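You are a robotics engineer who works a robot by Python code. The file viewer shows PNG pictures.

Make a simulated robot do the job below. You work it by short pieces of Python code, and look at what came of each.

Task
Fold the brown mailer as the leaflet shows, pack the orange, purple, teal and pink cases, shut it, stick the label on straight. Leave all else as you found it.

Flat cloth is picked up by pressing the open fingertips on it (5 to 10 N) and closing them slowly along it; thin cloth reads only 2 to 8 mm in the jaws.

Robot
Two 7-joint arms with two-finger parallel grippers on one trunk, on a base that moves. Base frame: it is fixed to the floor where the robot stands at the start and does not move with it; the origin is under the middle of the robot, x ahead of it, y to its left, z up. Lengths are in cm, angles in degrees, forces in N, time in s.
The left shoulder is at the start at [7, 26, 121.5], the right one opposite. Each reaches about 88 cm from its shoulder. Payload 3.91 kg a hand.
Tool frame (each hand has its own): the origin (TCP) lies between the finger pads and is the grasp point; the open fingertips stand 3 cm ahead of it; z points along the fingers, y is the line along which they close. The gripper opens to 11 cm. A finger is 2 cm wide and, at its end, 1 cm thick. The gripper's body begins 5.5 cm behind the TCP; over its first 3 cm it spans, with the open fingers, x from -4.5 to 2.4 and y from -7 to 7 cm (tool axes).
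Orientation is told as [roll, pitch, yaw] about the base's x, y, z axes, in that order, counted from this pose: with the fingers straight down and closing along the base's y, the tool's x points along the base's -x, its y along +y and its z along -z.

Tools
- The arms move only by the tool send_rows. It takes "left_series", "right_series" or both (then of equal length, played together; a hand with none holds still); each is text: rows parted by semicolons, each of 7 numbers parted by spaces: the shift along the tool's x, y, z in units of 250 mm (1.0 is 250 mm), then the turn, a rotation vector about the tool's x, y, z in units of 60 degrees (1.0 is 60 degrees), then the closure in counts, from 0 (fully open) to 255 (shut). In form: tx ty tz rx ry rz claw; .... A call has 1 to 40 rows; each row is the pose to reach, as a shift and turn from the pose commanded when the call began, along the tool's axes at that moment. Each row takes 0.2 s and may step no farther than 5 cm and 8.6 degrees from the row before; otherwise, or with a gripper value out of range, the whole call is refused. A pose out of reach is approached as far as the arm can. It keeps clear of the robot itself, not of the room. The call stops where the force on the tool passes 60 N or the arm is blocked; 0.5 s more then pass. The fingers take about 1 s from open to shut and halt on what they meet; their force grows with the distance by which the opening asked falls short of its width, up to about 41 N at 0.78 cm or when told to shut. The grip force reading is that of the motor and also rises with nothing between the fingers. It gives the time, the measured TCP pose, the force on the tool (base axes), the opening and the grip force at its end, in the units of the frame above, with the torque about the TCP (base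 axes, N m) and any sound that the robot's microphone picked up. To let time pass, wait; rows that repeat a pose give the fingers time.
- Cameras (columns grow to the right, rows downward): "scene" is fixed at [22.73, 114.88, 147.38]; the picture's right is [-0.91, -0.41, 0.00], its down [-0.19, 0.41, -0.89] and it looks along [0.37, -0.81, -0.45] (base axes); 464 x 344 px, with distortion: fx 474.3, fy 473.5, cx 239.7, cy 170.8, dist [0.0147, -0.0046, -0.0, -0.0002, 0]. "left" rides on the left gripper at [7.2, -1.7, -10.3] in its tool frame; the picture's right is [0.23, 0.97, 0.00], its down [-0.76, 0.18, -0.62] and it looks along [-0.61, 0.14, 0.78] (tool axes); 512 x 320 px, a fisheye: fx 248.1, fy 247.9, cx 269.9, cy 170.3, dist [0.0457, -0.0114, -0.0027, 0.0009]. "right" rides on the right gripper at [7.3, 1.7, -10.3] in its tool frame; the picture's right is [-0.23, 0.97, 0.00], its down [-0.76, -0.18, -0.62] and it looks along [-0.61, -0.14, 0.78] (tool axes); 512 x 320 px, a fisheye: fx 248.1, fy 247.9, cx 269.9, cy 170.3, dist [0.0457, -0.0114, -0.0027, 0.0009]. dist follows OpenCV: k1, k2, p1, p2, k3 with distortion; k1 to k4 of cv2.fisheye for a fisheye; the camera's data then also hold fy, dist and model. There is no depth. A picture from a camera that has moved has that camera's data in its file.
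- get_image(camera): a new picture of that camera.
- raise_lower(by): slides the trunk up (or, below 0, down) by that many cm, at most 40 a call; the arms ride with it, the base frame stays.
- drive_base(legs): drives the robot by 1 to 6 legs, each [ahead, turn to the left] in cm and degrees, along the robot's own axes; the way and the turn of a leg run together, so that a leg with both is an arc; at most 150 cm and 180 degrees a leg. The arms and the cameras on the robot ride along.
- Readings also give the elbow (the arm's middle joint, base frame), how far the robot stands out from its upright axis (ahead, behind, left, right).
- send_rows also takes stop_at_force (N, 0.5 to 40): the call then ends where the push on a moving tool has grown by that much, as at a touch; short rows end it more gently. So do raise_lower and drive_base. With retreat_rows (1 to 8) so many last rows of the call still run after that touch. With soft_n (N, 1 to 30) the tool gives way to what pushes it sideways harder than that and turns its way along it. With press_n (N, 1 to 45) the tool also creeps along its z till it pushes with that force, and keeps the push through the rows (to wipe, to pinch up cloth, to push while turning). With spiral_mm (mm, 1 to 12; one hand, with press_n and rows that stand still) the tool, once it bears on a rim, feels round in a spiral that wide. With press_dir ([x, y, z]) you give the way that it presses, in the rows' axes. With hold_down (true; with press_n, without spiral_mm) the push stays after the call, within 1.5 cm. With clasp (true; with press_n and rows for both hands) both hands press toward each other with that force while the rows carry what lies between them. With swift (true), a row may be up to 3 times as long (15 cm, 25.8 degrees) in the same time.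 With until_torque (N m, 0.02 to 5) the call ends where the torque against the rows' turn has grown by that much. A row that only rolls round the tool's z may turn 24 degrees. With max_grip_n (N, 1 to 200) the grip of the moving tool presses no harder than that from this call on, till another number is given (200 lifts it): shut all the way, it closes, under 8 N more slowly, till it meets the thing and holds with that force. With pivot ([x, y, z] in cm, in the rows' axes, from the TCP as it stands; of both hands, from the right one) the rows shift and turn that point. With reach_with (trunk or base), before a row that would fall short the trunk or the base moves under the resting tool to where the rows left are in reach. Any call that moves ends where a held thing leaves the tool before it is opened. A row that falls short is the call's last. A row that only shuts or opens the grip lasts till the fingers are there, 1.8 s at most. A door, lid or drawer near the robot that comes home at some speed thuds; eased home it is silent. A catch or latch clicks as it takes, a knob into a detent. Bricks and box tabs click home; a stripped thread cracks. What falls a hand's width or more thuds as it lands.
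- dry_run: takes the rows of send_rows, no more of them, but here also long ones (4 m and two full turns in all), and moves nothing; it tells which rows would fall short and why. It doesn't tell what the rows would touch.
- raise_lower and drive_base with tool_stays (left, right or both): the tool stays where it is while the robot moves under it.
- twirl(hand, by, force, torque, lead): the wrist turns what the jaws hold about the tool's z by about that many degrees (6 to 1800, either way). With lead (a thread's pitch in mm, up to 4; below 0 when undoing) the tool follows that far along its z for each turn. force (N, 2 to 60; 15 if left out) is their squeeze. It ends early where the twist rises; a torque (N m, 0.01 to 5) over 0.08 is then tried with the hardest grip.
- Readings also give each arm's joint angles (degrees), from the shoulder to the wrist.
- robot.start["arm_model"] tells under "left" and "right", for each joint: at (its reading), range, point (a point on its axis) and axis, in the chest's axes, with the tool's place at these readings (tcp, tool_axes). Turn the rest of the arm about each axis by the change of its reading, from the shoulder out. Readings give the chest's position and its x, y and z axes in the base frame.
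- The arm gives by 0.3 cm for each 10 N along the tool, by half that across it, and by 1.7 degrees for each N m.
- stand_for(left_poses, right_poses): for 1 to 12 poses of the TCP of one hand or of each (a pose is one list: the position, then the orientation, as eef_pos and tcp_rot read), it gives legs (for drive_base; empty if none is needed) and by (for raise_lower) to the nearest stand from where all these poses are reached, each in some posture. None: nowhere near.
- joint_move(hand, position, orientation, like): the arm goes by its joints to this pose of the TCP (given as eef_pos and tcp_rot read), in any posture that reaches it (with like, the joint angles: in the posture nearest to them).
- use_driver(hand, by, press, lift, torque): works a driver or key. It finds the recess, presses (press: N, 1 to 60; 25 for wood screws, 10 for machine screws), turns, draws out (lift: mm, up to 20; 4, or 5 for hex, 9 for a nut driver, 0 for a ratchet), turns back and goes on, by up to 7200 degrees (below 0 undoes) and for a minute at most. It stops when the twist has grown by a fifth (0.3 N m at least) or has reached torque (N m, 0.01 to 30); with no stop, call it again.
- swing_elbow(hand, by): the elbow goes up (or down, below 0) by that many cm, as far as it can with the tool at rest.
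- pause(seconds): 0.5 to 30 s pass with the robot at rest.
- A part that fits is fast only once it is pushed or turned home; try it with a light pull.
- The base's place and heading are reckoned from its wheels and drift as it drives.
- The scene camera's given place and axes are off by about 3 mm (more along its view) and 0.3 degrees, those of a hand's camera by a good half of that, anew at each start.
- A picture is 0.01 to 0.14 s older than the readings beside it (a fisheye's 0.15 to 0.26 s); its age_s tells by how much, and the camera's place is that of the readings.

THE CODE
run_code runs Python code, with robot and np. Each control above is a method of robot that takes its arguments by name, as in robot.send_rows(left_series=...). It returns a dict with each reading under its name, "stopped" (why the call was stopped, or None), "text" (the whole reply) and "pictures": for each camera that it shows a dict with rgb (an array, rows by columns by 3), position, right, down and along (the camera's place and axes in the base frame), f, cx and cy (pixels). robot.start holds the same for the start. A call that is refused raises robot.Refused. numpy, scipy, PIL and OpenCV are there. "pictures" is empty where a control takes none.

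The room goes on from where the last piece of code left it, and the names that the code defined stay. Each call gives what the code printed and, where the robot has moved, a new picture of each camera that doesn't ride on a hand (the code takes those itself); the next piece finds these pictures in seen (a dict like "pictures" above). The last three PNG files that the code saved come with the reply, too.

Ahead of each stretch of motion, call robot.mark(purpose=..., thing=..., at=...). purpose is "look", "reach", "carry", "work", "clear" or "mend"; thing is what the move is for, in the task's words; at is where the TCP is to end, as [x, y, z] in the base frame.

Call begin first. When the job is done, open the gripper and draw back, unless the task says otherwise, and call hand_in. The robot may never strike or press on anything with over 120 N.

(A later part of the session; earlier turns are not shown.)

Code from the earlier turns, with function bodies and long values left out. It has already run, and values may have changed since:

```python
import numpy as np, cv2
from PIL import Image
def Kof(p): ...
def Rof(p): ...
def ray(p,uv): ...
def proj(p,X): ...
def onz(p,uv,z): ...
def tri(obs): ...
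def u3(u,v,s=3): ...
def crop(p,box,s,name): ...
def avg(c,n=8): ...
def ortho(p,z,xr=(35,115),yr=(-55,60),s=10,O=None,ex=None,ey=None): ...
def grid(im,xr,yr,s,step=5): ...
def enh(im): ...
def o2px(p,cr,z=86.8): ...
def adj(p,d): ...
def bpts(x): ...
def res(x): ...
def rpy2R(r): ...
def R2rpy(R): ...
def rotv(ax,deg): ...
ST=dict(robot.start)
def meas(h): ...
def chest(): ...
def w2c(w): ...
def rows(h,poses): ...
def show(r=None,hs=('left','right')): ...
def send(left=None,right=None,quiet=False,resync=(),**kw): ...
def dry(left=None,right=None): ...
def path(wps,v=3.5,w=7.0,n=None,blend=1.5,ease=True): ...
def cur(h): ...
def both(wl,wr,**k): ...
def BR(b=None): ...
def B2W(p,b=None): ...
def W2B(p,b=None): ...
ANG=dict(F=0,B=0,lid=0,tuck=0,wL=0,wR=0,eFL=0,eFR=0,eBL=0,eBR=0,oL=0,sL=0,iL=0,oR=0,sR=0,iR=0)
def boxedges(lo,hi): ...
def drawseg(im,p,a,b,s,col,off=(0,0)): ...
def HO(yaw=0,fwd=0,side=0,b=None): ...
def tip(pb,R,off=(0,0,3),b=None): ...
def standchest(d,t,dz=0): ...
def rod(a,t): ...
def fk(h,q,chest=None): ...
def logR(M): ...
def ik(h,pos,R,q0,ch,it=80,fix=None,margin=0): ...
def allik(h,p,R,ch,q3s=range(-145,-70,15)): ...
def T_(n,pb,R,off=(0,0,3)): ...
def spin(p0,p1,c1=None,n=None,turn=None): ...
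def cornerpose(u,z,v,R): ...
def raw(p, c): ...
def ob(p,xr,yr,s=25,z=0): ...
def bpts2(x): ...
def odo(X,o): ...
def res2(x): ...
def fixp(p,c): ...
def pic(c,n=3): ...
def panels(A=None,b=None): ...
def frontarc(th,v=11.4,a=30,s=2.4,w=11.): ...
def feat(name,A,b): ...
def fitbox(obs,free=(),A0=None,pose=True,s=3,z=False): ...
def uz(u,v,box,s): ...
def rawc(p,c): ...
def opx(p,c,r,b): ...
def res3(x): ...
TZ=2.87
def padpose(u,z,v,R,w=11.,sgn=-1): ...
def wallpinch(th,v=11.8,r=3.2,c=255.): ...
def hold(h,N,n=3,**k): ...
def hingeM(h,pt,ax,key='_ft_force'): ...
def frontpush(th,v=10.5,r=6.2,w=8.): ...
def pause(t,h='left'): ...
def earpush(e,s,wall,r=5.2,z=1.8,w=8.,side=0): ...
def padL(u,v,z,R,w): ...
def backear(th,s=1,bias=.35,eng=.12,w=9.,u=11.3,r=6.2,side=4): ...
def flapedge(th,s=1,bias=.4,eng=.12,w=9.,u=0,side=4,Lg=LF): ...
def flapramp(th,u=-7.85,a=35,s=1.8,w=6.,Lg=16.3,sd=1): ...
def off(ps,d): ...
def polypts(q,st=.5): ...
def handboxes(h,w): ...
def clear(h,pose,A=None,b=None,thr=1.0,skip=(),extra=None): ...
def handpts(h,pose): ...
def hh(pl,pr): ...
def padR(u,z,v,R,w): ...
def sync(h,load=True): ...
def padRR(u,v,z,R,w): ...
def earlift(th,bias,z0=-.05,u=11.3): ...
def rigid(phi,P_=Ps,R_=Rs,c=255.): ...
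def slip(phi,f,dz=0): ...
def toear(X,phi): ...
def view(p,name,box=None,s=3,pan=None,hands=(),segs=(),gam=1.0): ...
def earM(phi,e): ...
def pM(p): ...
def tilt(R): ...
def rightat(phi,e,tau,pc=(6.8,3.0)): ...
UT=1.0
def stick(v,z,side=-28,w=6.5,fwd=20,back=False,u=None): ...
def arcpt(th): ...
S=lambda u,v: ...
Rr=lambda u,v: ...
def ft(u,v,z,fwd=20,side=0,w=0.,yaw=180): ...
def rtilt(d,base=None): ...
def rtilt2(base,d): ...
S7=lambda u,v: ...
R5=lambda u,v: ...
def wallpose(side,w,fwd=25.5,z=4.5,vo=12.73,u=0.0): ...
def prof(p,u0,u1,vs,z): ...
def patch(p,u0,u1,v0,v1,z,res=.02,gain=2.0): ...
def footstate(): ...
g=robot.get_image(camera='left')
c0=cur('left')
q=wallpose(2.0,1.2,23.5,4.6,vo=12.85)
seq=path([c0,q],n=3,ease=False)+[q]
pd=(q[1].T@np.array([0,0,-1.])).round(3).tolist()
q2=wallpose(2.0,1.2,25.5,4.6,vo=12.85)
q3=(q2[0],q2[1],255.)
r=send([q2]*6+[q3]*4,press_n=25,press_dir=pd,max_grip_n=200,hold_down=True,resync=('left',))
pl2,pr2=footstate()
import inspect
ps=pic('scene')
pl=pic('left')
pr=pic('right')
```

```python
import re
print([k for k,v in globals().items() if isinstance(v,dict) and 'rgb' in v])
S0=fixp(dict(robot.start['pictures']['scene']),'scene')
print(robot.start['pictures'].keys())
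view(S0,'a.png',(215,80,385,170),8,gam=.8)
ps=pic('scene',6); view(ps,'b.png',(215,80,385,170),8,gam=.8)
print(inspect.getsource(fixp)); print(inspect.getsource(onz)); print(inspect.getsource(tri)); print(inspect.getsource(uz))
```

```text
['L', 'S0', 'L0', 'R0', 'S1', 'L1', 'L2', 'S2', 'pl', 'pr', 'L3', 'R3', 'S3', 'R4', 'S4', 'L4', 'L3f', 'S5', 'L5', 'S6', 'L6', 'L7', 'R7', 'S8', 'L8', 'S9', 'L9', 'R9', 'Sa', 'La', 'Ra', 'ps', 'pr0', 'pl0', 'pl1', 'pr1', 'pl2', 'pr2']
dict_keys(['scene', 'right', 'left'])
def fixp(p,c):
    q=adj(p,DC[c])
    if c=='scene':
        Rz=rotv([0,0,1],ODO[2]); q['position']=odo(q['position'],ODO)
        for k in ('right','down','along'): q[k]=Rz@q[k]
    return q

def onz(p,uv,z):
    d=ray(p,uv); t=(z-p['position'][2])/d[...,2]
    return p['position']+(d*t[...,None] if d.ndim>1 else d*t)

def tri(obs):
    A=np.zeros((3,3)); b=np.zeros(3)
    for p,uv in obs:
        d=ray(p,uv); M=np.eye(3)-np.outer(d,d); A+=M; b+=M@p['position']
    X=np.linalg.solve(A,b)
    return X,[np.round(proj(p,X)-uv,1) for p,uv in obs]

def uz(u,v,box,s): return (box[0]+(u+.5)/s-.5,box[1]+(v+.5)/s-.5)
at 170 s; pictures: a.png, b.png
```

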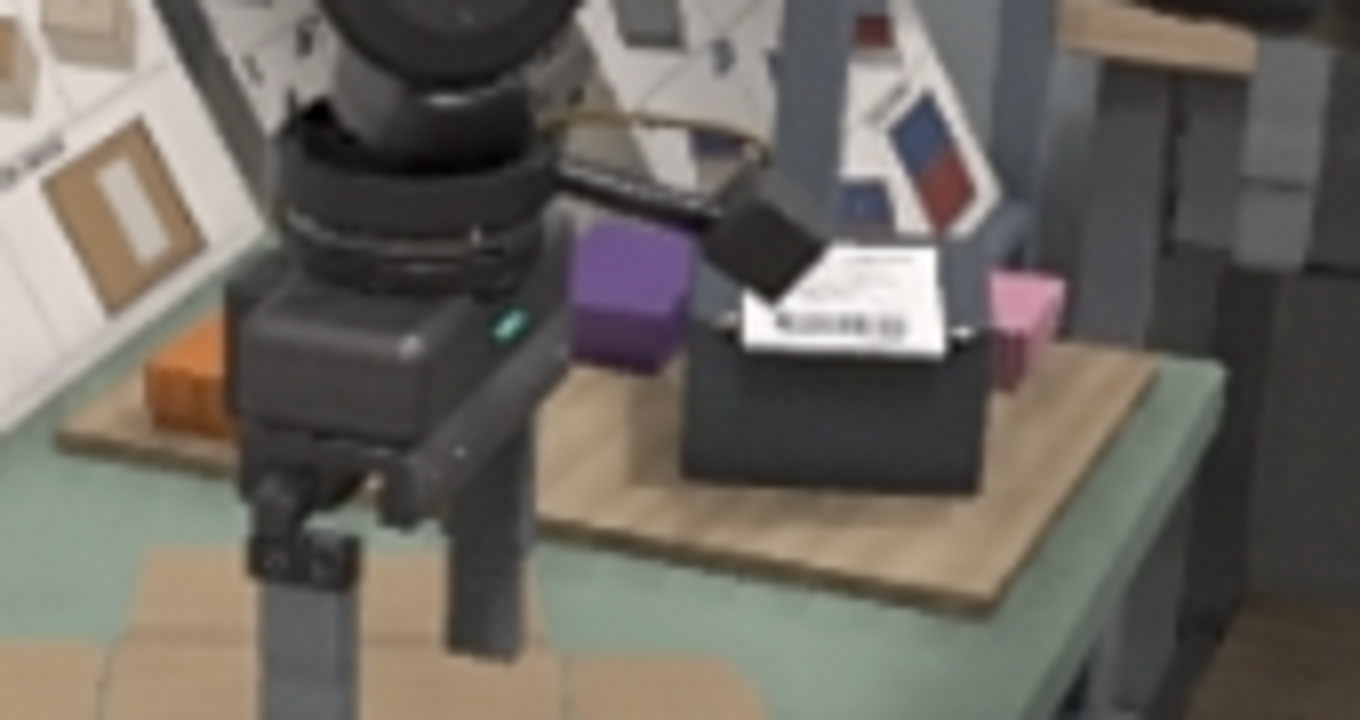

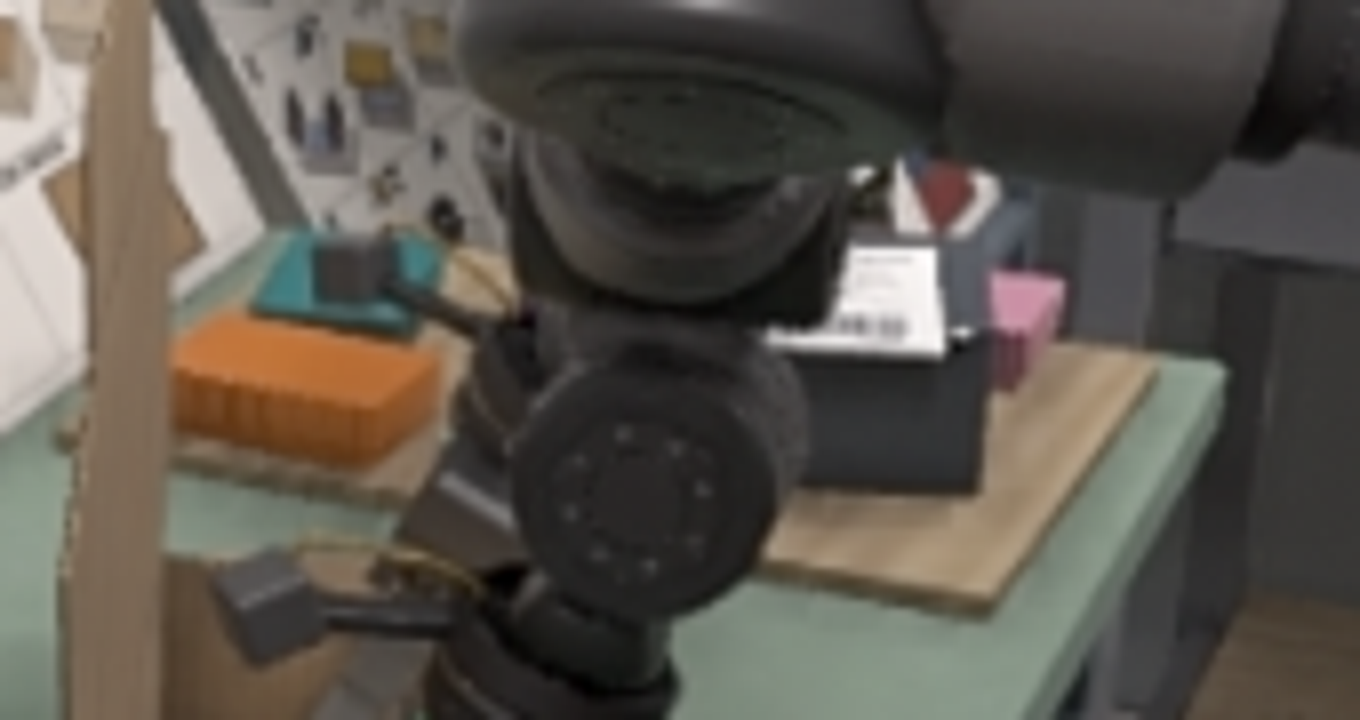

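```python
bx=(215,80)
g=lambda x,y,z,p=S0: onz(p,np.array(uz(x,y,bx,8)),z)
a=g(683,477,87.5); b=g(978,493,87.5); print('disp front bottom',a.round(1),b.round(1),W2B(a).round(1),W2B(b).round(1))
for z in (92,93,94,95,96): print(z,g(690,325,z).round(1),g(990,330,z).round(1),'label',g(742,348,z).round(1),g(947,355,z).round(1),g(937,248,z).round(1))
print('board',[g(*q,87.5).round(1) for q in ((55,430),(990,598),(1160,355))])
print('orange',[g(*q,87.5,ps).round(1) for q in ((150,425),(365,468),(435,418))],[W2B(g(*q,87.5,ps)).round(1) for q in ((150,425),(365,468),(435,418))])
```

```text
disp front bottom [ 62.6 -22.   87.5] [ 51.4 -25.1  87.5] [-11.  -35.6   1.1] [-22.7 -34.8   1.1]
92 [ 64.2 -27.2  92. ] [ 52.8 -31.6  92. ] label [ 61.5 -25.5  92. ] [ 53.7 -28.1  92. ] [ 57.3 -40.5  92. ]
93 [ 63.5 -24.6  93. ] [ 52.3 -28.9  93. ] label [ 60.8 -23.   93. ] [ 53.2 -25.5  93. ] [ 56.6 -37.7  93. ]
94 [ 62.8 -22.1  94. ] [ 51.7 -26.2  94. ] label [ 60.1 -20.4  94. ] [ 52.6 -22.9  94. ] [ 56.  -34.9  94. ]
95 [ 62.  -19.5  95. ] [ 51.2 -23.6  95. ] label [ 59.4 -17.9  95. ] [ 52.1 -20.3  95. ] [ 55.4 -32.1  95. ]
96 [ 61.3 -16.9  96. ] [ 50.7 -20.9  96. ] label [ 58.7 -15.3  96. ] [ 51.5 -17.7  96. ] [ 54.8 -29.3  96. ]
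board [array([ 88.1, -16.4,  87.5]), array([ 48.6, -15.4,  87.5]), array([ 47.7, -43.4,  87.5])]
orange [array([ 84.7, -18.5,  87.5]), array([ 74.8, -17.7,  87.5]), array([ 74.1, -24. ,  87.5])] [array([ 11. , -39.6,   1.1]), array([  1.9, -35.6,   1.1]), array([ -0.8, -41.2,   1.1])]
at 170 s; pictures: none, as the robot has not moved
```

```python
def stickR(v,z,side=28,w=6.5,fwd=20,back=False,u=None):
    R=HO(180,fwd,side); return (tip((UT if u is None else u,-v,z),R,(0,-(w/2+.12+(.95 if back else 0)),TZ)),R,w2c(w))
def boxpts(lo,hi,step=1.0):
    g_=np.stack(np.meshgrid(*[np.linspace(a,b,max(2,int((b-a)/step)+1)) for a,b in zip(lo,hi)],indexing='ij'),-1).reshape(-1,3); return g_
EX={'disp':B2W(boxpts((-23,-48,1),(-10.5,-32.5,8.5))),'orange':B2W(boxpts((-1,-46,1),(12,-35,4.5)))}
sync('left'); sync('right')
L0p=cur('left'); R0p=cur('right'); print(W2B(L0p[0]),W2B(R0p[0]),tilt(R0p[1]))
PIV=B2W([0,12.9,-.3]); AXU=BR()@np.array([-1.,0,0])
def rollL(phi,base=None,dz=0):
    p,R,c=base or L0p; Q=rotv(AXU,phi); return (PIV+Q@(p-PIV)+[0,0,dz],Q@R,c)
def rolledpts(phi,A=None):
    Q=rotv(AXU,phi); return {n:(polypts(q)-PIV)@Q.T+PIV for n,q in panels(A).items()}
print(W2B(PIV+rotv(AXU,12)@(B2W([0,-29,0])-PIV)))
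allp=list(panels().keys())
Pm,Rm=meas('right'); tb=W2B(Pm+Rm@[0,0,TZ]); print('tips',tb)
up=lambda dz,dv,w: (Pm+BR()@np.array([0,dv,dz]),Rm,w2c(w))
wR=[up(.5,-.1,2.0),up(4,-.6,2.0),up(8.3,-1.0,2.0),stickR(17,11,12,2,24,True,u=1.3),stickR(27,11,28,1.6,20,True),stickR(32,9,38,1.2,18,True),stickR(31,6.4,40,1.2,18,True)]
PR=[up(0,0,1.2),up(.1,0,2.0)]+path(wR,v=3.0,blend=1.2)
n=len(PR); print(n)
phis=np.r_[np.zeros(n-6),[.8,3,6,9,11.2,12]]
PL=[rollL(f) for f in phis]
for q,f in zip(PR,phis):
    print(f,W2B(q[0]).round(1),clear('right',q,thr=1.3,skip=allp,extra={**rolledpts(f,dict(eBR=96)),**EX}))
dry(PL,PR)
```

```text
[ 0.01 12.45  3.3 ] [  0.72 -11.13   2.86] (np.float64(29.623416917930342), np.float64(-4.556944566306028))
[  0.   -28.02   8.7 ]
tips [  2.03 -11.3    0.92]
15
0.0 [  0.6 -11.1   3.4] ['tip+/base:0.3', 'tip-/base:0.3', 'bump/F:0.5', 'tip+/eFR:0.1', 'fin+/eFR:-0.5', 'rail/eFR:-0.4', 'bump/eFR:-0.4', 'tip+/eBR:-0.2', 'tip-/eBR:1.1', 'fin+/eBR:-0.1', 'fin-/eBR:1.2', 'tip+/oR:0.3']
0.0 [  0.6 -11.1   3.5] ['tip+/base:0.4', 'tip-/base:0.4', 'bump/F:0.6', 'tip+/eFR:-0.2', 'fin+/eFR:-0.9', 'rail/eFR:-0.3', 'bump/eFR:-0.4', 'tip+/eBR:0.2', 'fin+/eBR:0.3', 'tip+/oR:0.4']
0.0 [  0.6 -11.4   5.5] ['tip+/eFR:-0.1', 'fin+/eFR:-0.7', 'bump/eFR:1.0', 'tip+/eBR:0.6', 'tip-/eBR:1.2', 'fin+/eBR:0.6', 'fin-/eBR:1.2']
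0.0 [  0.6 -11.8   8.5] ['tip+/eFR:0.8', 'tip+/eBR:0.9', 'tip-/eBR:0.8']
0.0 [  0.6 -12.3  11.1] []
0.0 [  0.5 -14.6  12.2] []
0.0 [  0.3 -17.5  12.7] []
0.0 [  0.1 -20.4  13. ] []
0.0 [  0.1 -23.4  12.9] []
0.8 [  0.1 -26.3  12.7] []
3.0 [  0.  -29.2  12.5] []
6.0 [  0.1 -32.   11.5] []
9.0 [  0.1 -34.3  10.1] []
11.2 [  0.1 -34.3   8.4] ['tip+/orange:1.1']
12.0 [  0.1 -34.    7.4] ['tip+/orange:0.8', 'fin+/orange:1.2']
every row is in reach
at 170 s; pictures: scene
```

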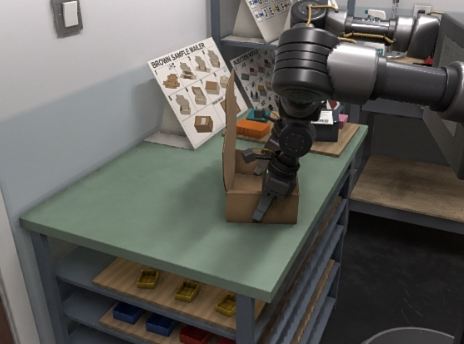

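```python
wR=[up(.5,0,1.3),up(4,-.2,1.3),up(8.3,-.5,1.3),stickR(17,11,12,1.3,24,True,u=1.3),stickR(27,11,28,1.3,20,True),stickR(31.3,9,38,1.3,18,True),stickR(30.5,6.7,40,1.3,18,True)]
PR=[up(0,0,1.3),up(.1,0,1.3)]+path(wR,v=3.0,blend=1.2)
n=len(PR)
phis=np.r_[np.zeros(n-6),[.8,3,6,9,11.2,12]]
PL=[rollL(f,dz=.15*min(1,f/6)) for f in phis]
robot.mark(purpose='reach',thing='right side wall of the brown mailer',at=PR[-1][0].round(1).tolist())
r=send(PL,PR); print([k for k in r if k not in ('text',)][-12:]); print([l for l in r['text'].split('\n') if re.search('click|sound|heard|mic',l,re.I)])
ps=pic('scene'); pl=pic('left'); pr=pic('right')
def rolledpan(phi,A=None):
    Q=rotv(AXU,phi); return {n:(q-PIV)@Q.T+PIV for n,q in panels(A).items()}
A=dict(eBR=92)
view(ps,'a.png',(180,50,380,250),5,rolledpan(12,A)); view(pl,'b.png',s=2,pan=rolledpan(12,A)); view(pr,'c.png',s=3,pan=rolledpan(12,A));
```

```text
t 174.0 stopped: None
left pos [56.7, 27.59, 90.36] rot [10.7, 22.9, -155.7] F [-1.4, -0.1, 20.9] T [-0.4, 1.21, 0.11] w 0.87 g 41.1 q [100.6, 19.7, -121.1, 115.6, -53.9, -26.4, 7.0]
right pos [72.34, -16.61, 93.76] rot [-41.2, 13.1, -172.2] F [-0.4, -0.1, -0.2] T [0.01, -0.01, 0.02] w 1.32 g 0.0 q [93.2, 63.6, -111.5, 97.7, -34.1, 21.4, -46.1]
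['right_gripper_force', 'right_joint angles', 'right_elbow', "left joints allow a turn about the tool's z of", "right joints allow a turn about the tool's z of", 'trunk travel left (down, up)', 'robot x, y, heading', 'stands out', 'chest position', 'chest axes', 'stops so far', 'pictures']
[]
at 174 s; pictures: scene, a.png, b.png, c.png
```

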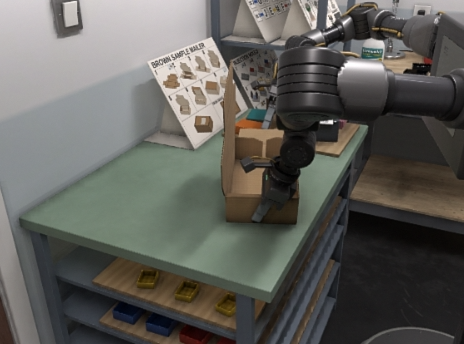

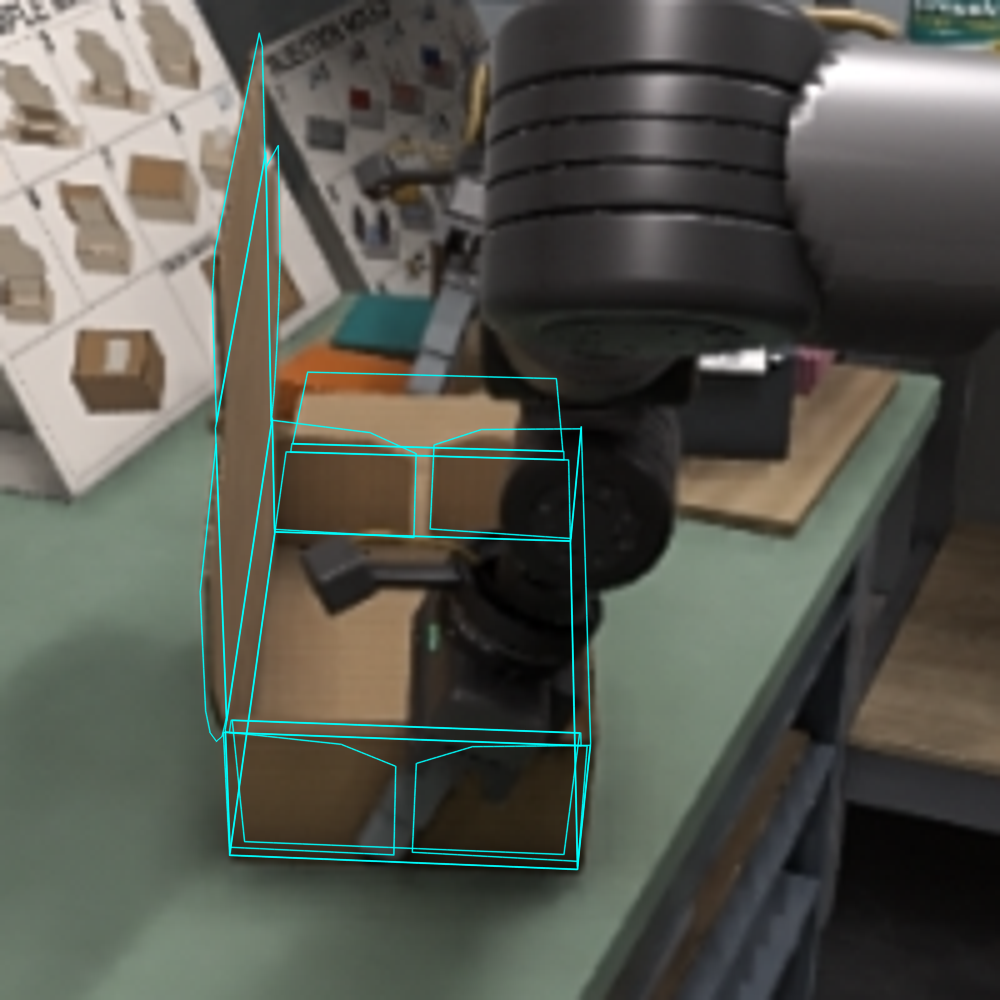

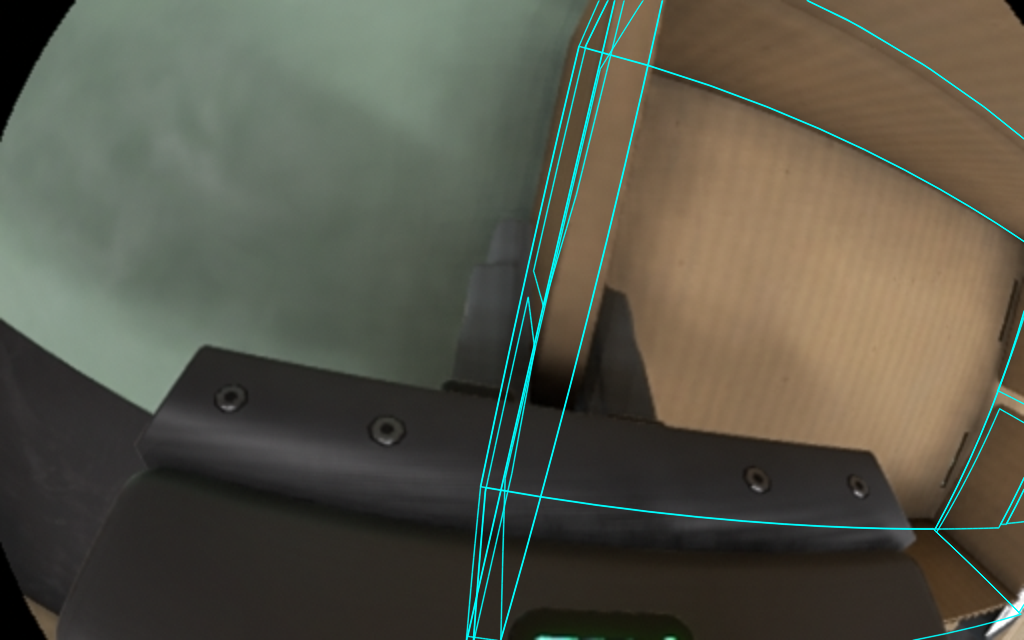

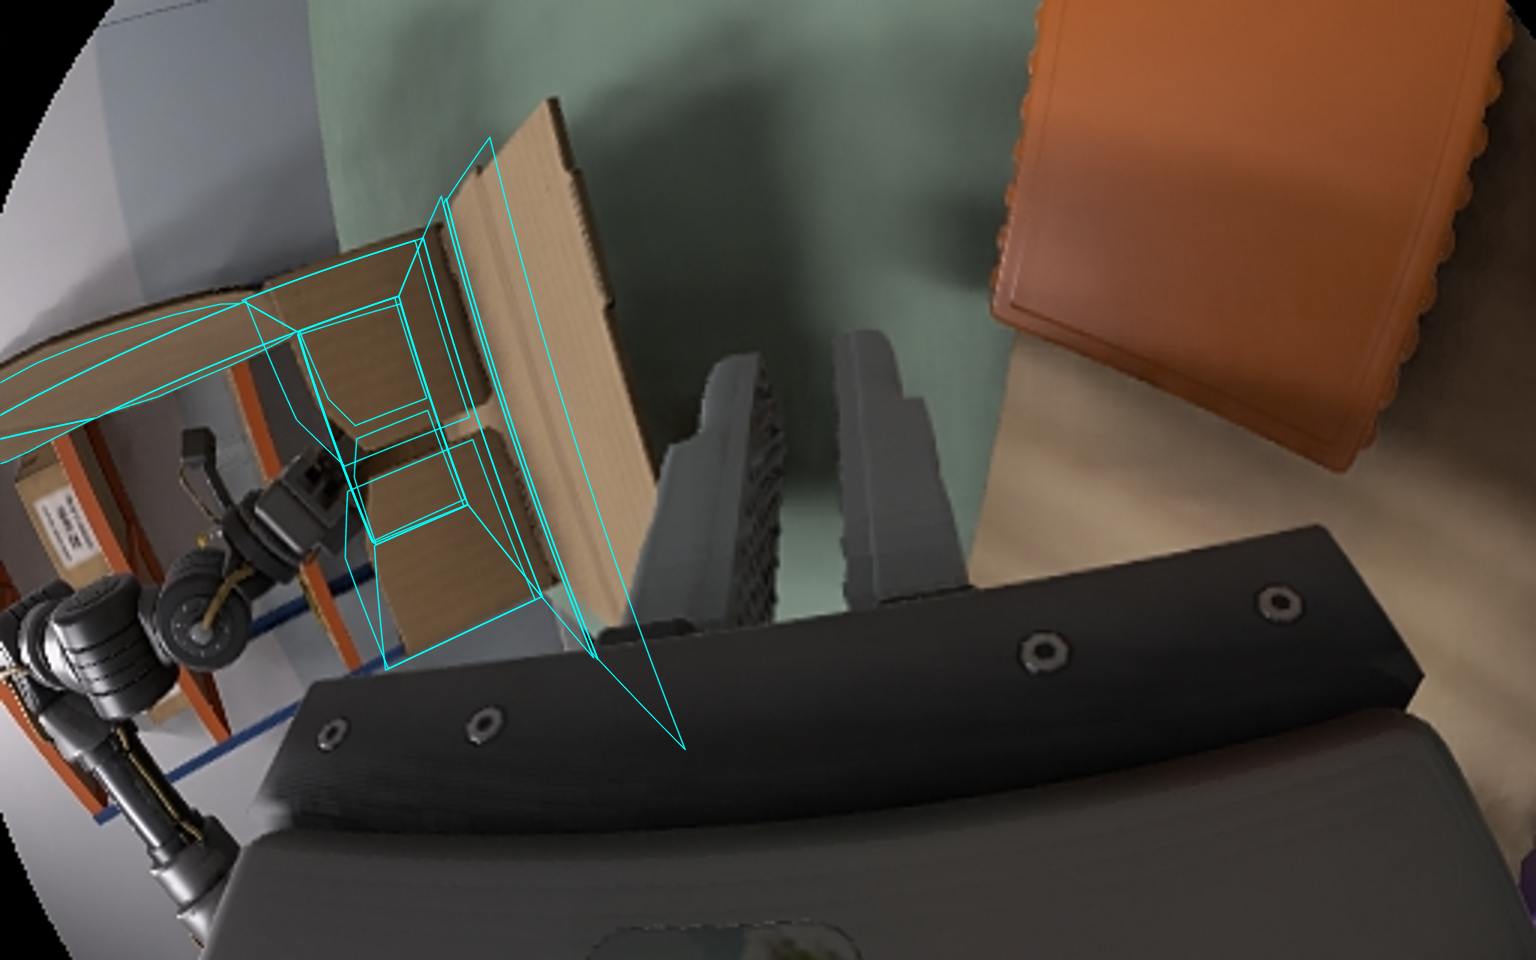

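```python
PICS={'or1':pr,'s_roll':ps}
X,e=tri([(pr,np.array(u3(552,98))),(ps,np.array(uz(303,394,(180,50),5)))]); print(W2B(X),e)
for uv in ((552,98),(575,172),(610,303),(655,478)):
    d=ray(pr,np.array(u3(*uv))); o=W2B(pr['position']); d=BR().T@d
    print(uv,[ (o+d*(z-o[2])/d[2]).round(1) for z in (6,6.5,7,7.5)])
d=BR().T@ray(ps,np.array(uz(420,396,(180,50),5))); o=W2B(ps['position']); print([(o+d*(z-o[2])/d[2]).round(1) for z in (6,6.5,7,7.5)])
```

```text
[  7.97 -28.38   7.18] [array([1.2, 2. ]), array([-0.5, -0.2])]
(552, 98) [array([  8.8, -26.3,   6. ]), array([  8.5, -27.1,   6.5]), array([  8.2, -28. ,   7. ]), array([  8. , -28.9,   7.5])]
(575, 172) [array([  6.8, -26.5,   6. ]), array([  6.6, -27.3,   6.5]), array([  6.4, -28.2,   7. ]), array([  6.3, -29. ,   7.5])]
(610, 303) [array([  3.4, -26.5,   6. ]), array([  3.4, -27.4,   6.5]), array([  3.4, -28.2,   7. ]), array([  3.4, -29.1,   7.5])]
(655, 478) [array([ -1.3, -26.2,   6. ]), array([ -1. , -27.1,   6.5]), array([ -0.8, -28. ,   7. ]), array([ -0.5, -28.8,   7.5])]
[array([  0.7, -31.4,   6. ]), array([  0.7, -30.1,   6.5]), array([  0.7, -28.9,   7. ]), array([  0.6, -27.6,   7.5])]
at 174 s; pictures: none, as the robot has not moved
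```

```python
def edgept(phi,ab,side,eng=2.2):
    hv=25.65*np.cos(np.radians(phi))-12.9; hz=25.65*np.sin(np.radians(phi))-.3
    t=np.radians(ab); s=np.radians(side)
    return hv+16.3*np.cos(t)-eng*np.sin(s),hz+16.3*np.sin(t)-eng*np.cos(s)
PR=[stickR(29.9,5.5,40,1.3,18,True),stickR(28.8,4.85,40,1.3,18,True),stickR(27.6,4.85,40,1.3,18,True)]; phis=[12,12,12]
for ph,ab,sd,w,fl in [(10,10.5,40,1.3,11.6),(8,15,40,1.4,9.5),(5.5,21,39,1.7,6.5),(3,28,37.5,2.2,3.3),(1,35,35,2.9,.8),(0,42,33,3.7,-.5),(0,49,31,4.5,-.8),(0,56,29,5.3,-.8)]:
    PR.append(stickR(*edgept(ph,ab,sd),sd,w,min(20,18+(10-ph)*.25),True)); phis.append(fl)
for th,w in ((63,6),(69,6.5),(72,6.5)):
    PR.append(stickR(*arcpt(th),28,w,20,True)); phis.append(-.8 if th<70 else -.5)
PL=[rollL(f,dz=.15*np.clip(f/6,0,1)) for f in phis]
for q,f in zip(PR,phis): print(f,W2B(q[0]).round(1),clear('right',q,thr=1.3,skip=('oR','sR','iR'),extra=EX))
dry(PL,PR)
robot.mark(purpose='work',thing='right side wall of the brown mailer',at=PR[-1][0].round(1).tolist())
r=send(PL,PR)
def snd(r): 
    s=[l for l in r['text'].split('\n') if re.search('click|sound|heard|mic|thud',l,re.I)]; print('SOUND:',s); return s
snd(r)
ps=pic('scene'); pl=pic('left'); pr=pic('right')
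ANG['eBR']=90; A=dict(oR=68,sR=4,iR=4)
view(ps,'a.png',(180,50,380,250),5,panels(A)); view(pl,'b.png',s=3,pan=panels(A)); view(pr,'c.png',s=3,pan=panels(A));
```

```text
12 [  0.1 -33.    6.5] ['tip+/orange:1.0', 'fin+/orange:0.4']
12 [  0.1 -31.9   5.8] ['fin+/orange:0.8']
12 [  0.1 -30.7   5.8] []
11.6 [  0.1 -30.    6.4] []
9.5 [  0.1 -29.9   6.8] []
6.5 [  0.1 -29.7   7.2] []
3.3 [  0.  -29.1   7.8] []
0.8 [  0.  -28.4   8.5] []
-0.5 [  0.  -27.6   9.4] []
-0.8 [  0.  -26.5  10.7] []
-0.8 [  0.  -25.4  11.8] []
-0.8 [  0.  -24.4  13.1] []
-0.8 [  0.  -23.2  13.6] []
-0.5 [  0.  -22.5  13.9] []
every row is in reach
t 177.2 stopped: None
left pos [57.04, 26.96, 90.42] rot [-0.9, 23.3, -160.5] F [-2.6, 3.1, 28.6] T [-1.32, 1.17, 0.18] w 0.88 g 41.2 q [102.3, 10.1, -122.0, 111.4, -63.9, -21.3, 12.9]
right pos [68.76, -6.08, 99.97] rot [-29.0, 16.5, -170.1] F [0.5, -0.9, -1.0] T [-0.04, 0.0, -0.01] w 6.5 g 0.1 q [103.6, 51.3, -108.5, 113.3, -46.7, 1.6, -25.3]
SOUND: []
at 177 s; pictures: scene, a.png, b.png, c.png
```

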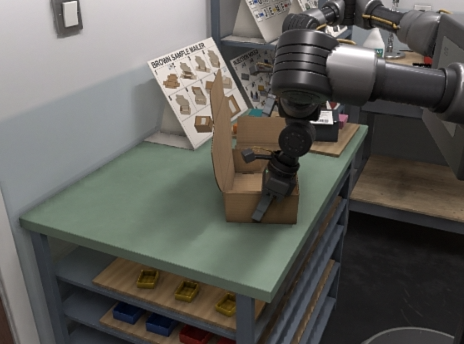

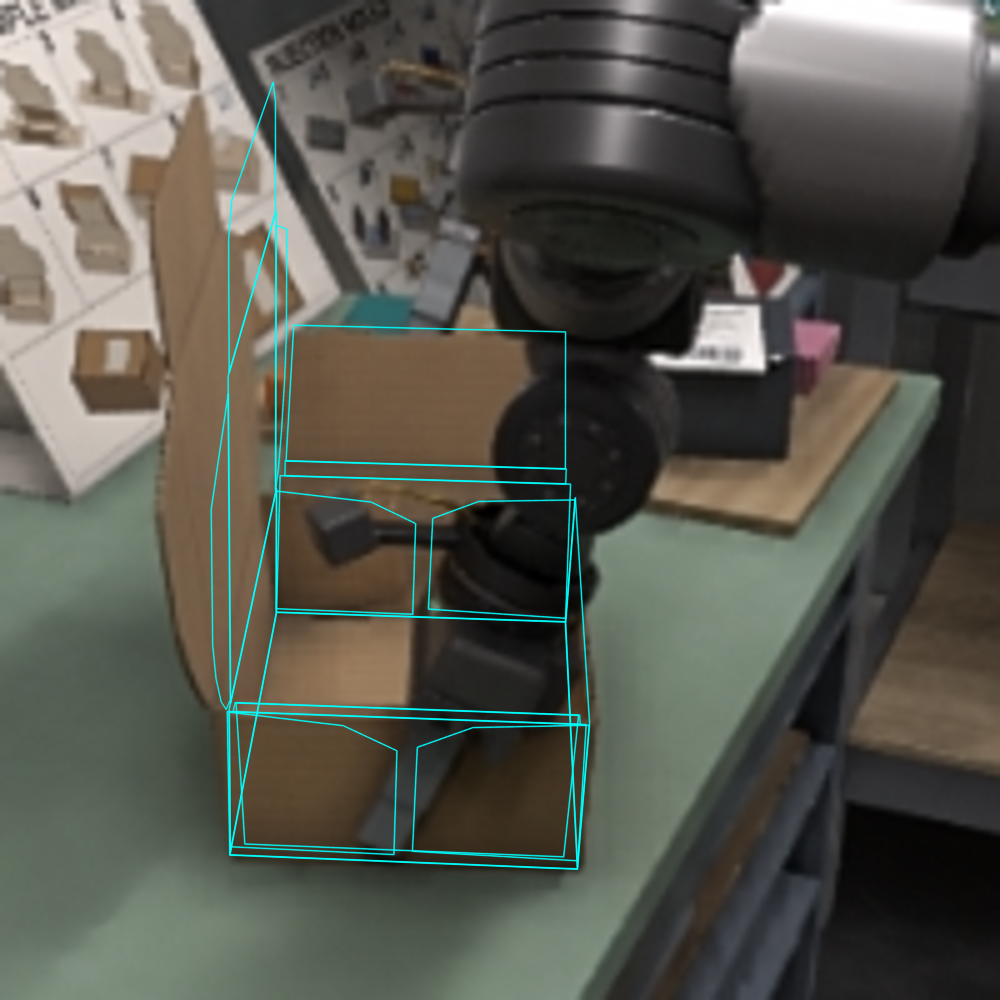

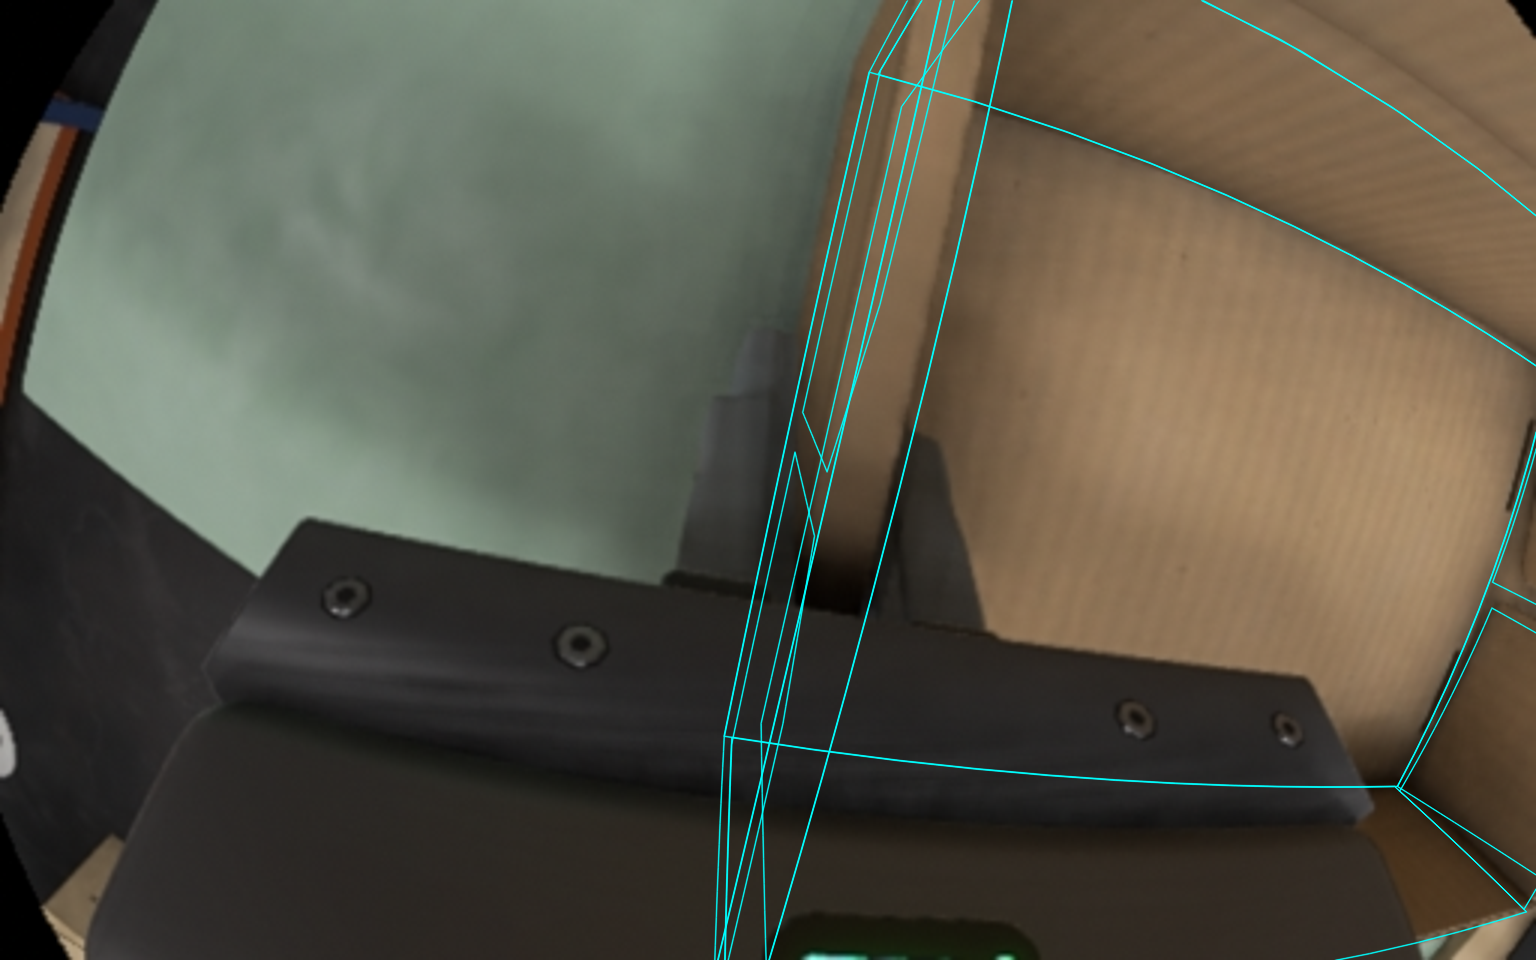

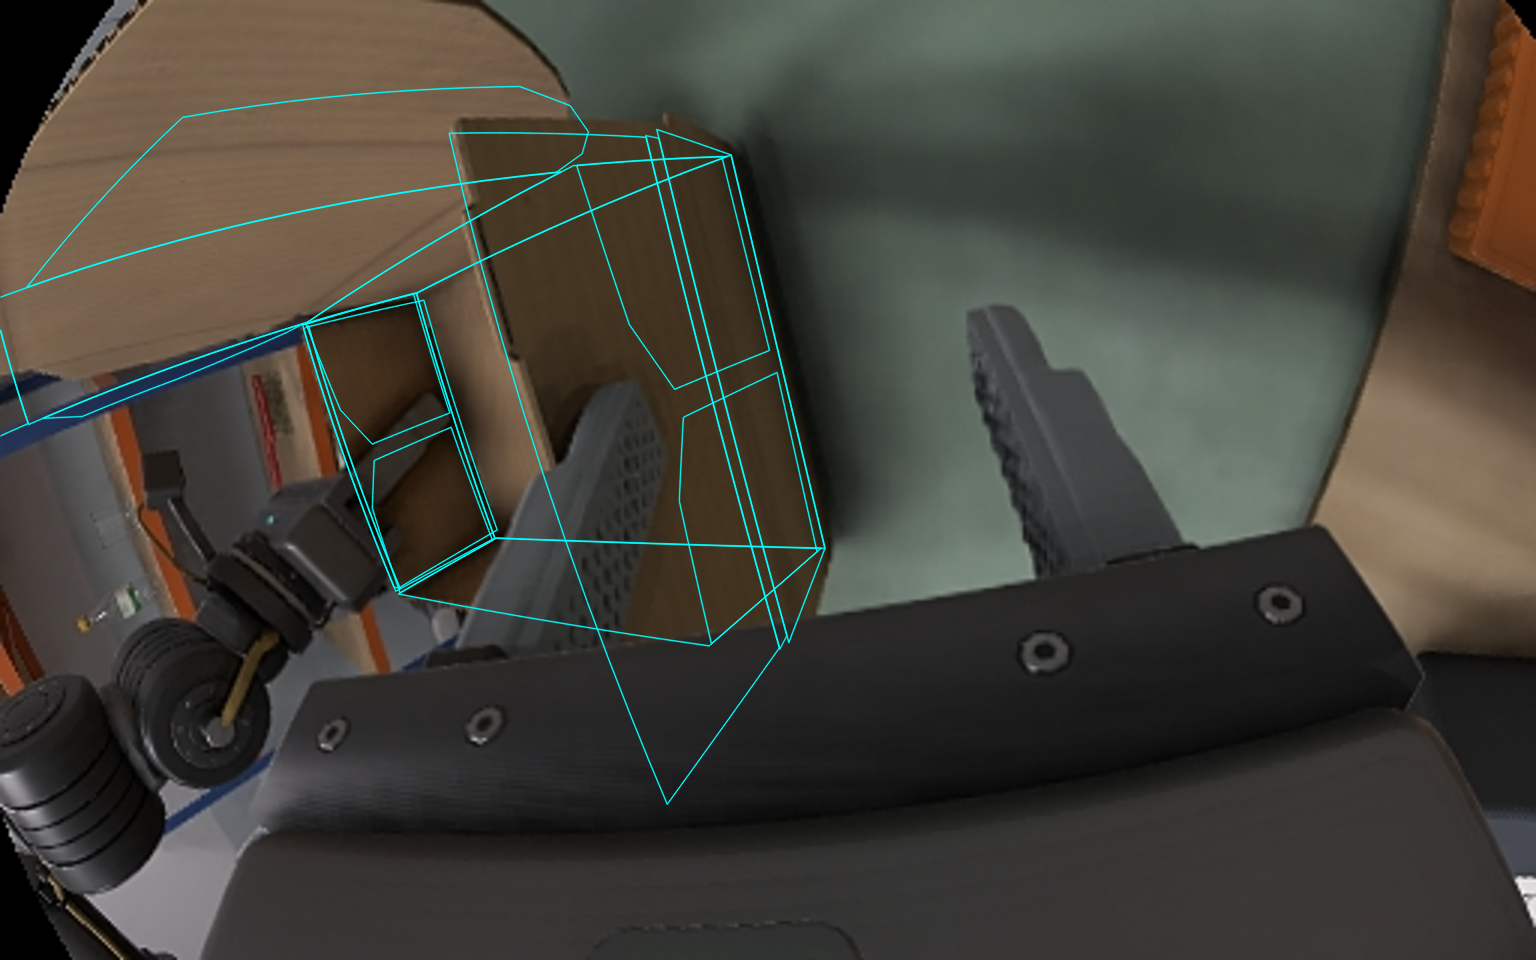

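```python
ANG.update(B=86,lid=-2)
w2=[cur('right')]+[stickR(v,z,back=True) for v,z in ((15.5,13.7),(13.05,13.5),(11.0,13.0),(9.0,12.0),(7.4,11.0))]+[stickR(8.0,9.6,26),stickR(7.85,8.6,24),stickR(7.75,7.4,18),stickR(8.0,6.1,9,5.7)]
pb=path(w2,v=1.5,w=4.5,blend=.5)
for q in pb:
    w=11*(1-q[2]/255); print(W2B(q[0]).round(1),round(w,2),'outer pad',W2B(q[0]+q[1]@np.array([0,(w/2+.12),TZ])).round(2),clear('right',q,thr=1.0,skip=('base','oR','sR','iR')))
print(hh([cur('left')]*4,pb[-7:-3])); dry(None,pb)
robot.mark(purpose='work',thing='right inner wall of the brown mailer',at=pb[-1][0].round(1).tolist())
r=send(None,pb); snd(r); show(None,['left'])
ps=pic('scene'); pl=pic('left'); pr=pic('right')
A=dict(oR=90,sR=60,iR=60)
view(ps,'a.png',(200,100,340,240),7,panels(A)); view(pl,'b.png',(380,60,512,320),5,gam=.7); view(pr,'c.png',s=3,pan=panels(A));
```

```text
[  0.  -21.8  13.9] 6.5 outer pad [  1.   -23.49   9.97] []
[  0.  -20.4  14. ] 6.5 outer pad [  1.   -22.12  10.05] []
[  0.  -19.   13.9] 6.5 outer pad [  1.   -20.76   9.96] []
[  0.  -17.7  13.7] 6.5 outer pad [  1.   -19.4    9.77] []
[  0.  -16.4  13.4] 6.5 outer pad [  1.   -18.07   9.44] []
[  0.  -15.1  12.9] 6.5 outer pad [  1.   -16.81   8.9 ] []
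[  0.  -13.9  12.2] 6.5 outer pad [  1.   -15.6    8.26] []
[  0.  -12.8  11.5] 6.5 outer pad [  1.   -14.49   7.51] []
[  0.  -12.2  10.3] 6.5 outer pad [  1.   -14.06   6.44] []
[  0.  -11.9   9.4] 6.5 outer pad [  1.   -14.07   5.66] []
[  0.  -11.8   8.9] 6.47 outer pad [  1.   -14.15   5.34] []
[  0.  -11.6   8.6] 6.1 outer pad [  1.   -14.03   5.25] []
[  0.  -11.4   8.4] 5.83 outer pad [  1.   -13.92   5.2 ] []
[  0.  -11.4   8.3] 5.7 outer pad [  1.   -13.87   5.17] []
[13.9, 13.3, 13.2, 13.2]
every row is in reach
t 180.7 stopped: None
right pos [64.83, 4.47, 94.5] rot [-9.4, 19.0, -163.8] F [-0.8, 1.0, 1.7] T [0.1, 0.04, 0.02] w 6.14 g 0.4 q [102.2, 23.1, -112.2, 111.7, -59.2, -14.0, -5.6]
SOUND: []
t 180.7 stopped: None
left pos [56.97, 26.87, 90.34] rot [-0.9, 23.3, -161.0] F [0.2, 1.0, 26.9] T [-1.53, 1.43, -0.24] w 0.88 g 41.1 q [102.5, 10.3, -121.9, 111.5, -63.6, -21.2, 12.2]
at 181 s; pictures: scene, a.png, b.png, c.png
```

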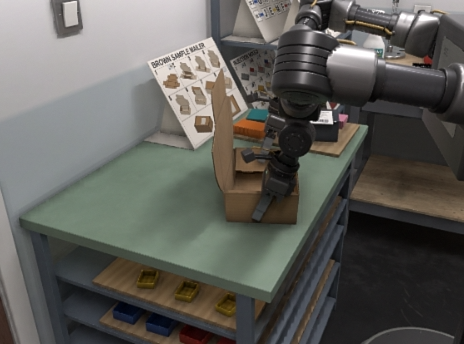

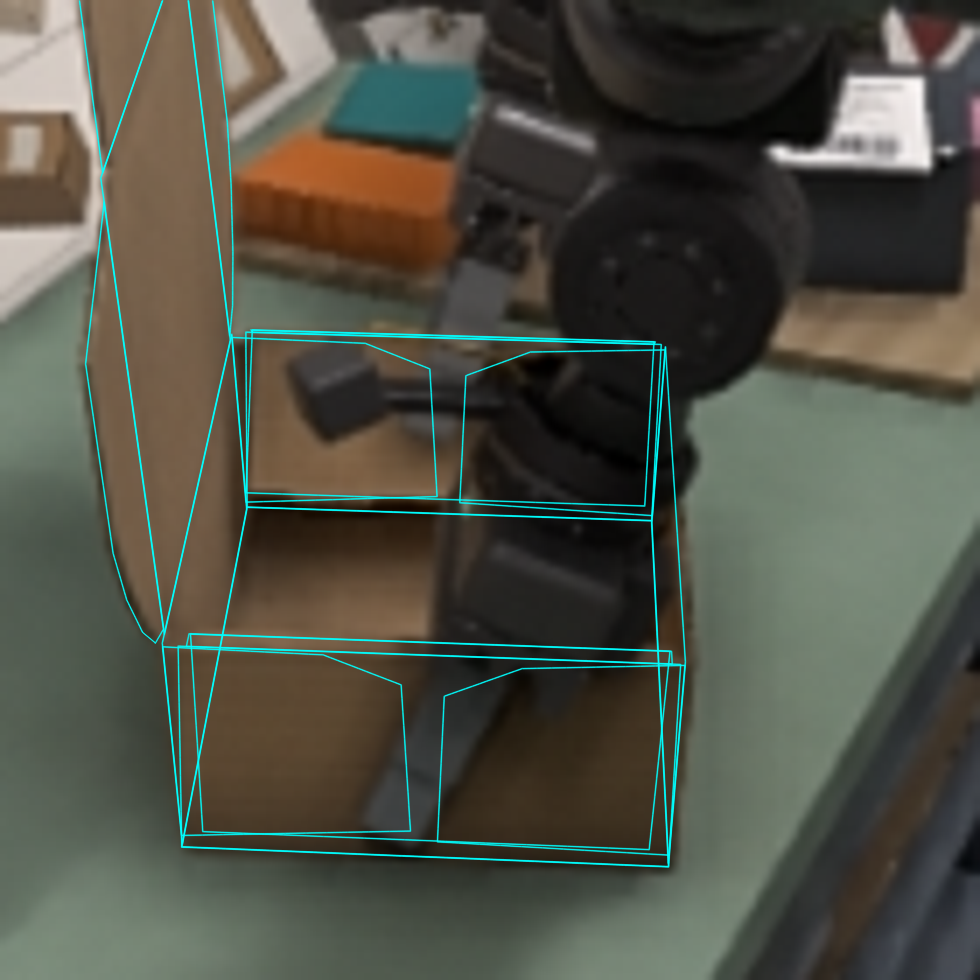

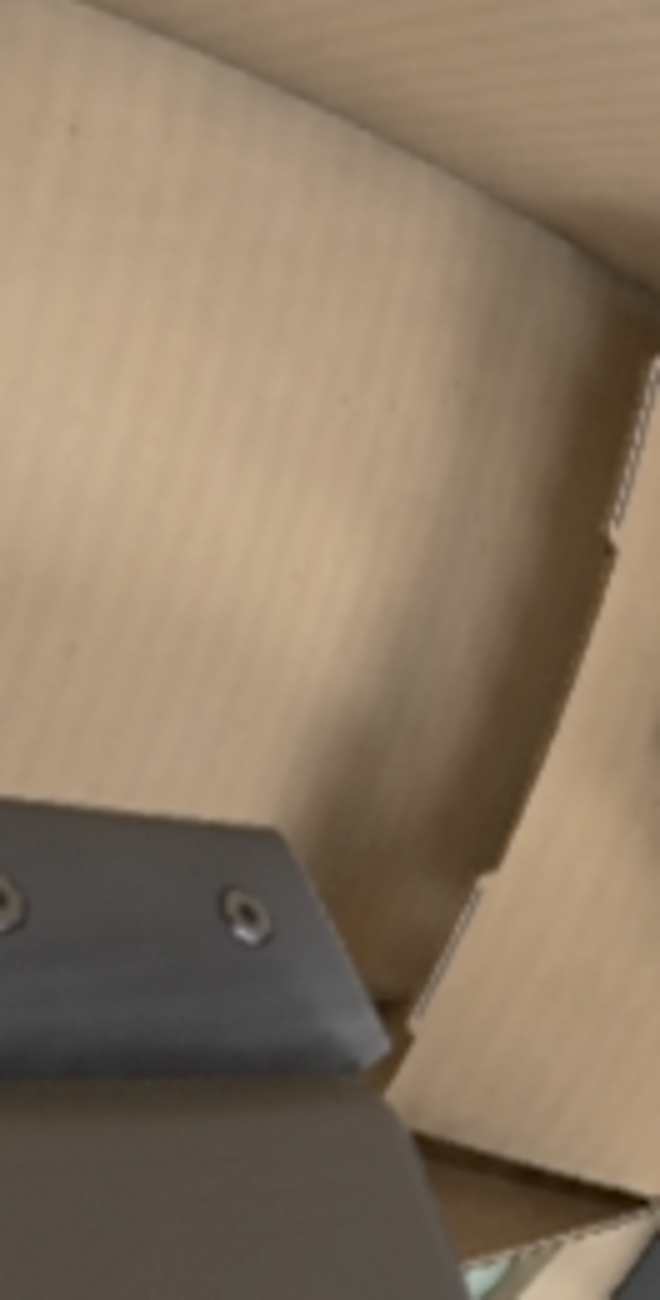

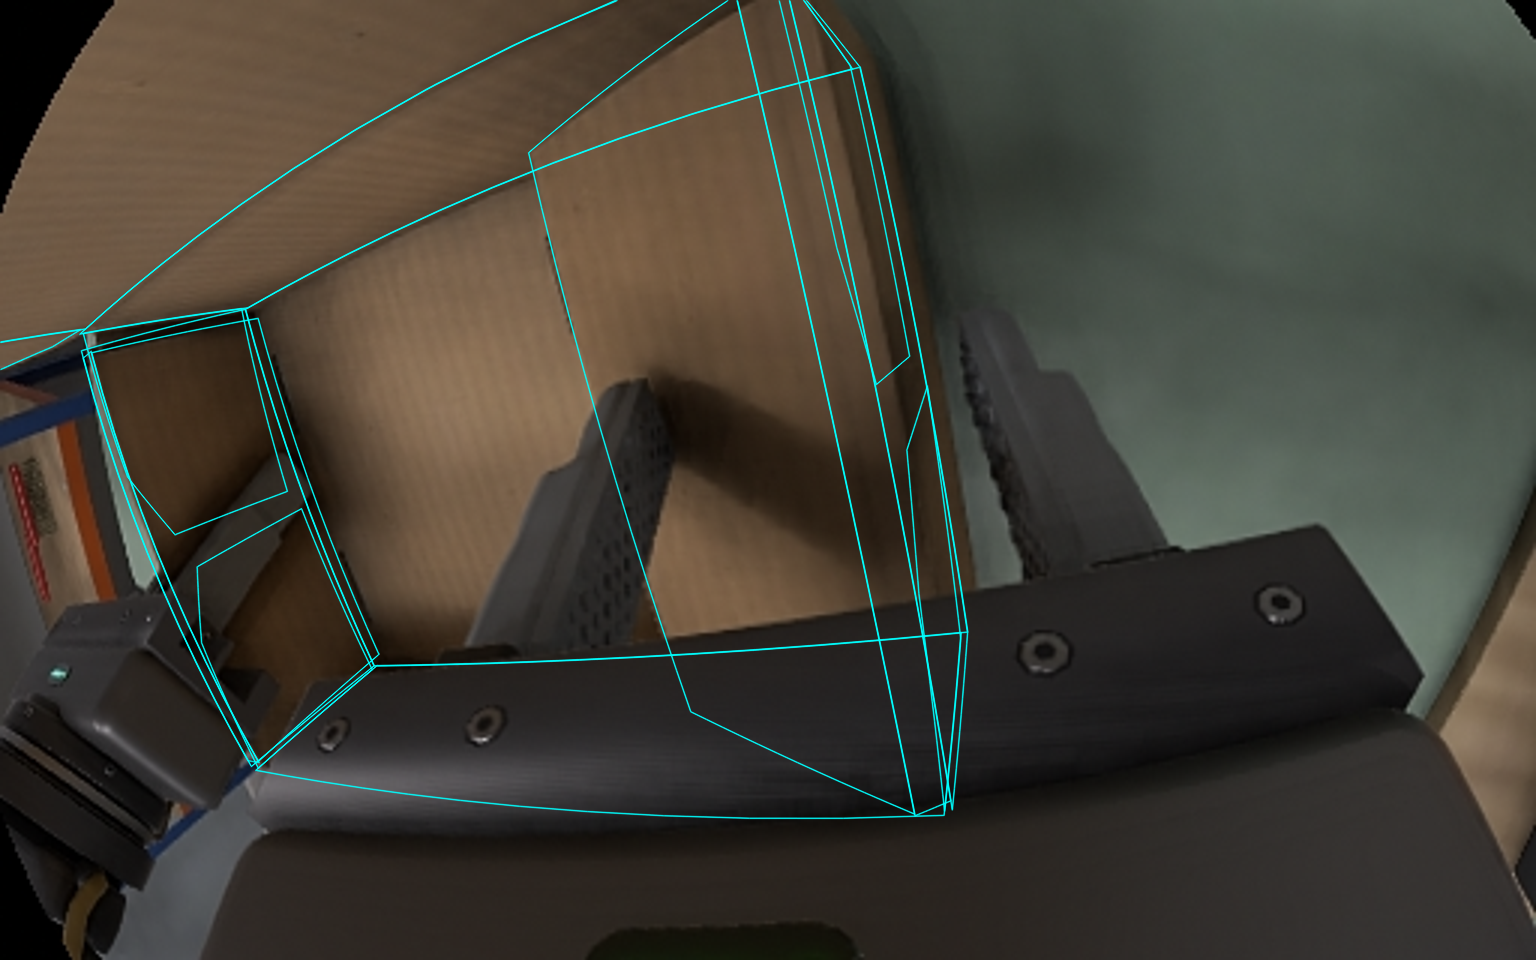

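```python
r=robot.get_image(camera='right'); print(r.get('text'))
pr=pic('right',5)
view(pr,'a.png',(160,0,400,230),6,gam=.8)
# ortho at top height
Image.fromarray(ob(pr,(-4,9),(-17,-4),s=70,z=7.8)).save('b.png') if isinstance(ob(pr,(-4,9),(-17,-4),s=70,z=7.8),np.ndarray) else ob(pr,(-4,9),(-17,-4),s=70,z=7.8).save('b.png')
print(W2B(pr['position']))
```

```text
taken
[  3.19 -14.92  19.89]
at 181 s; pictures: a.png, b.png
```

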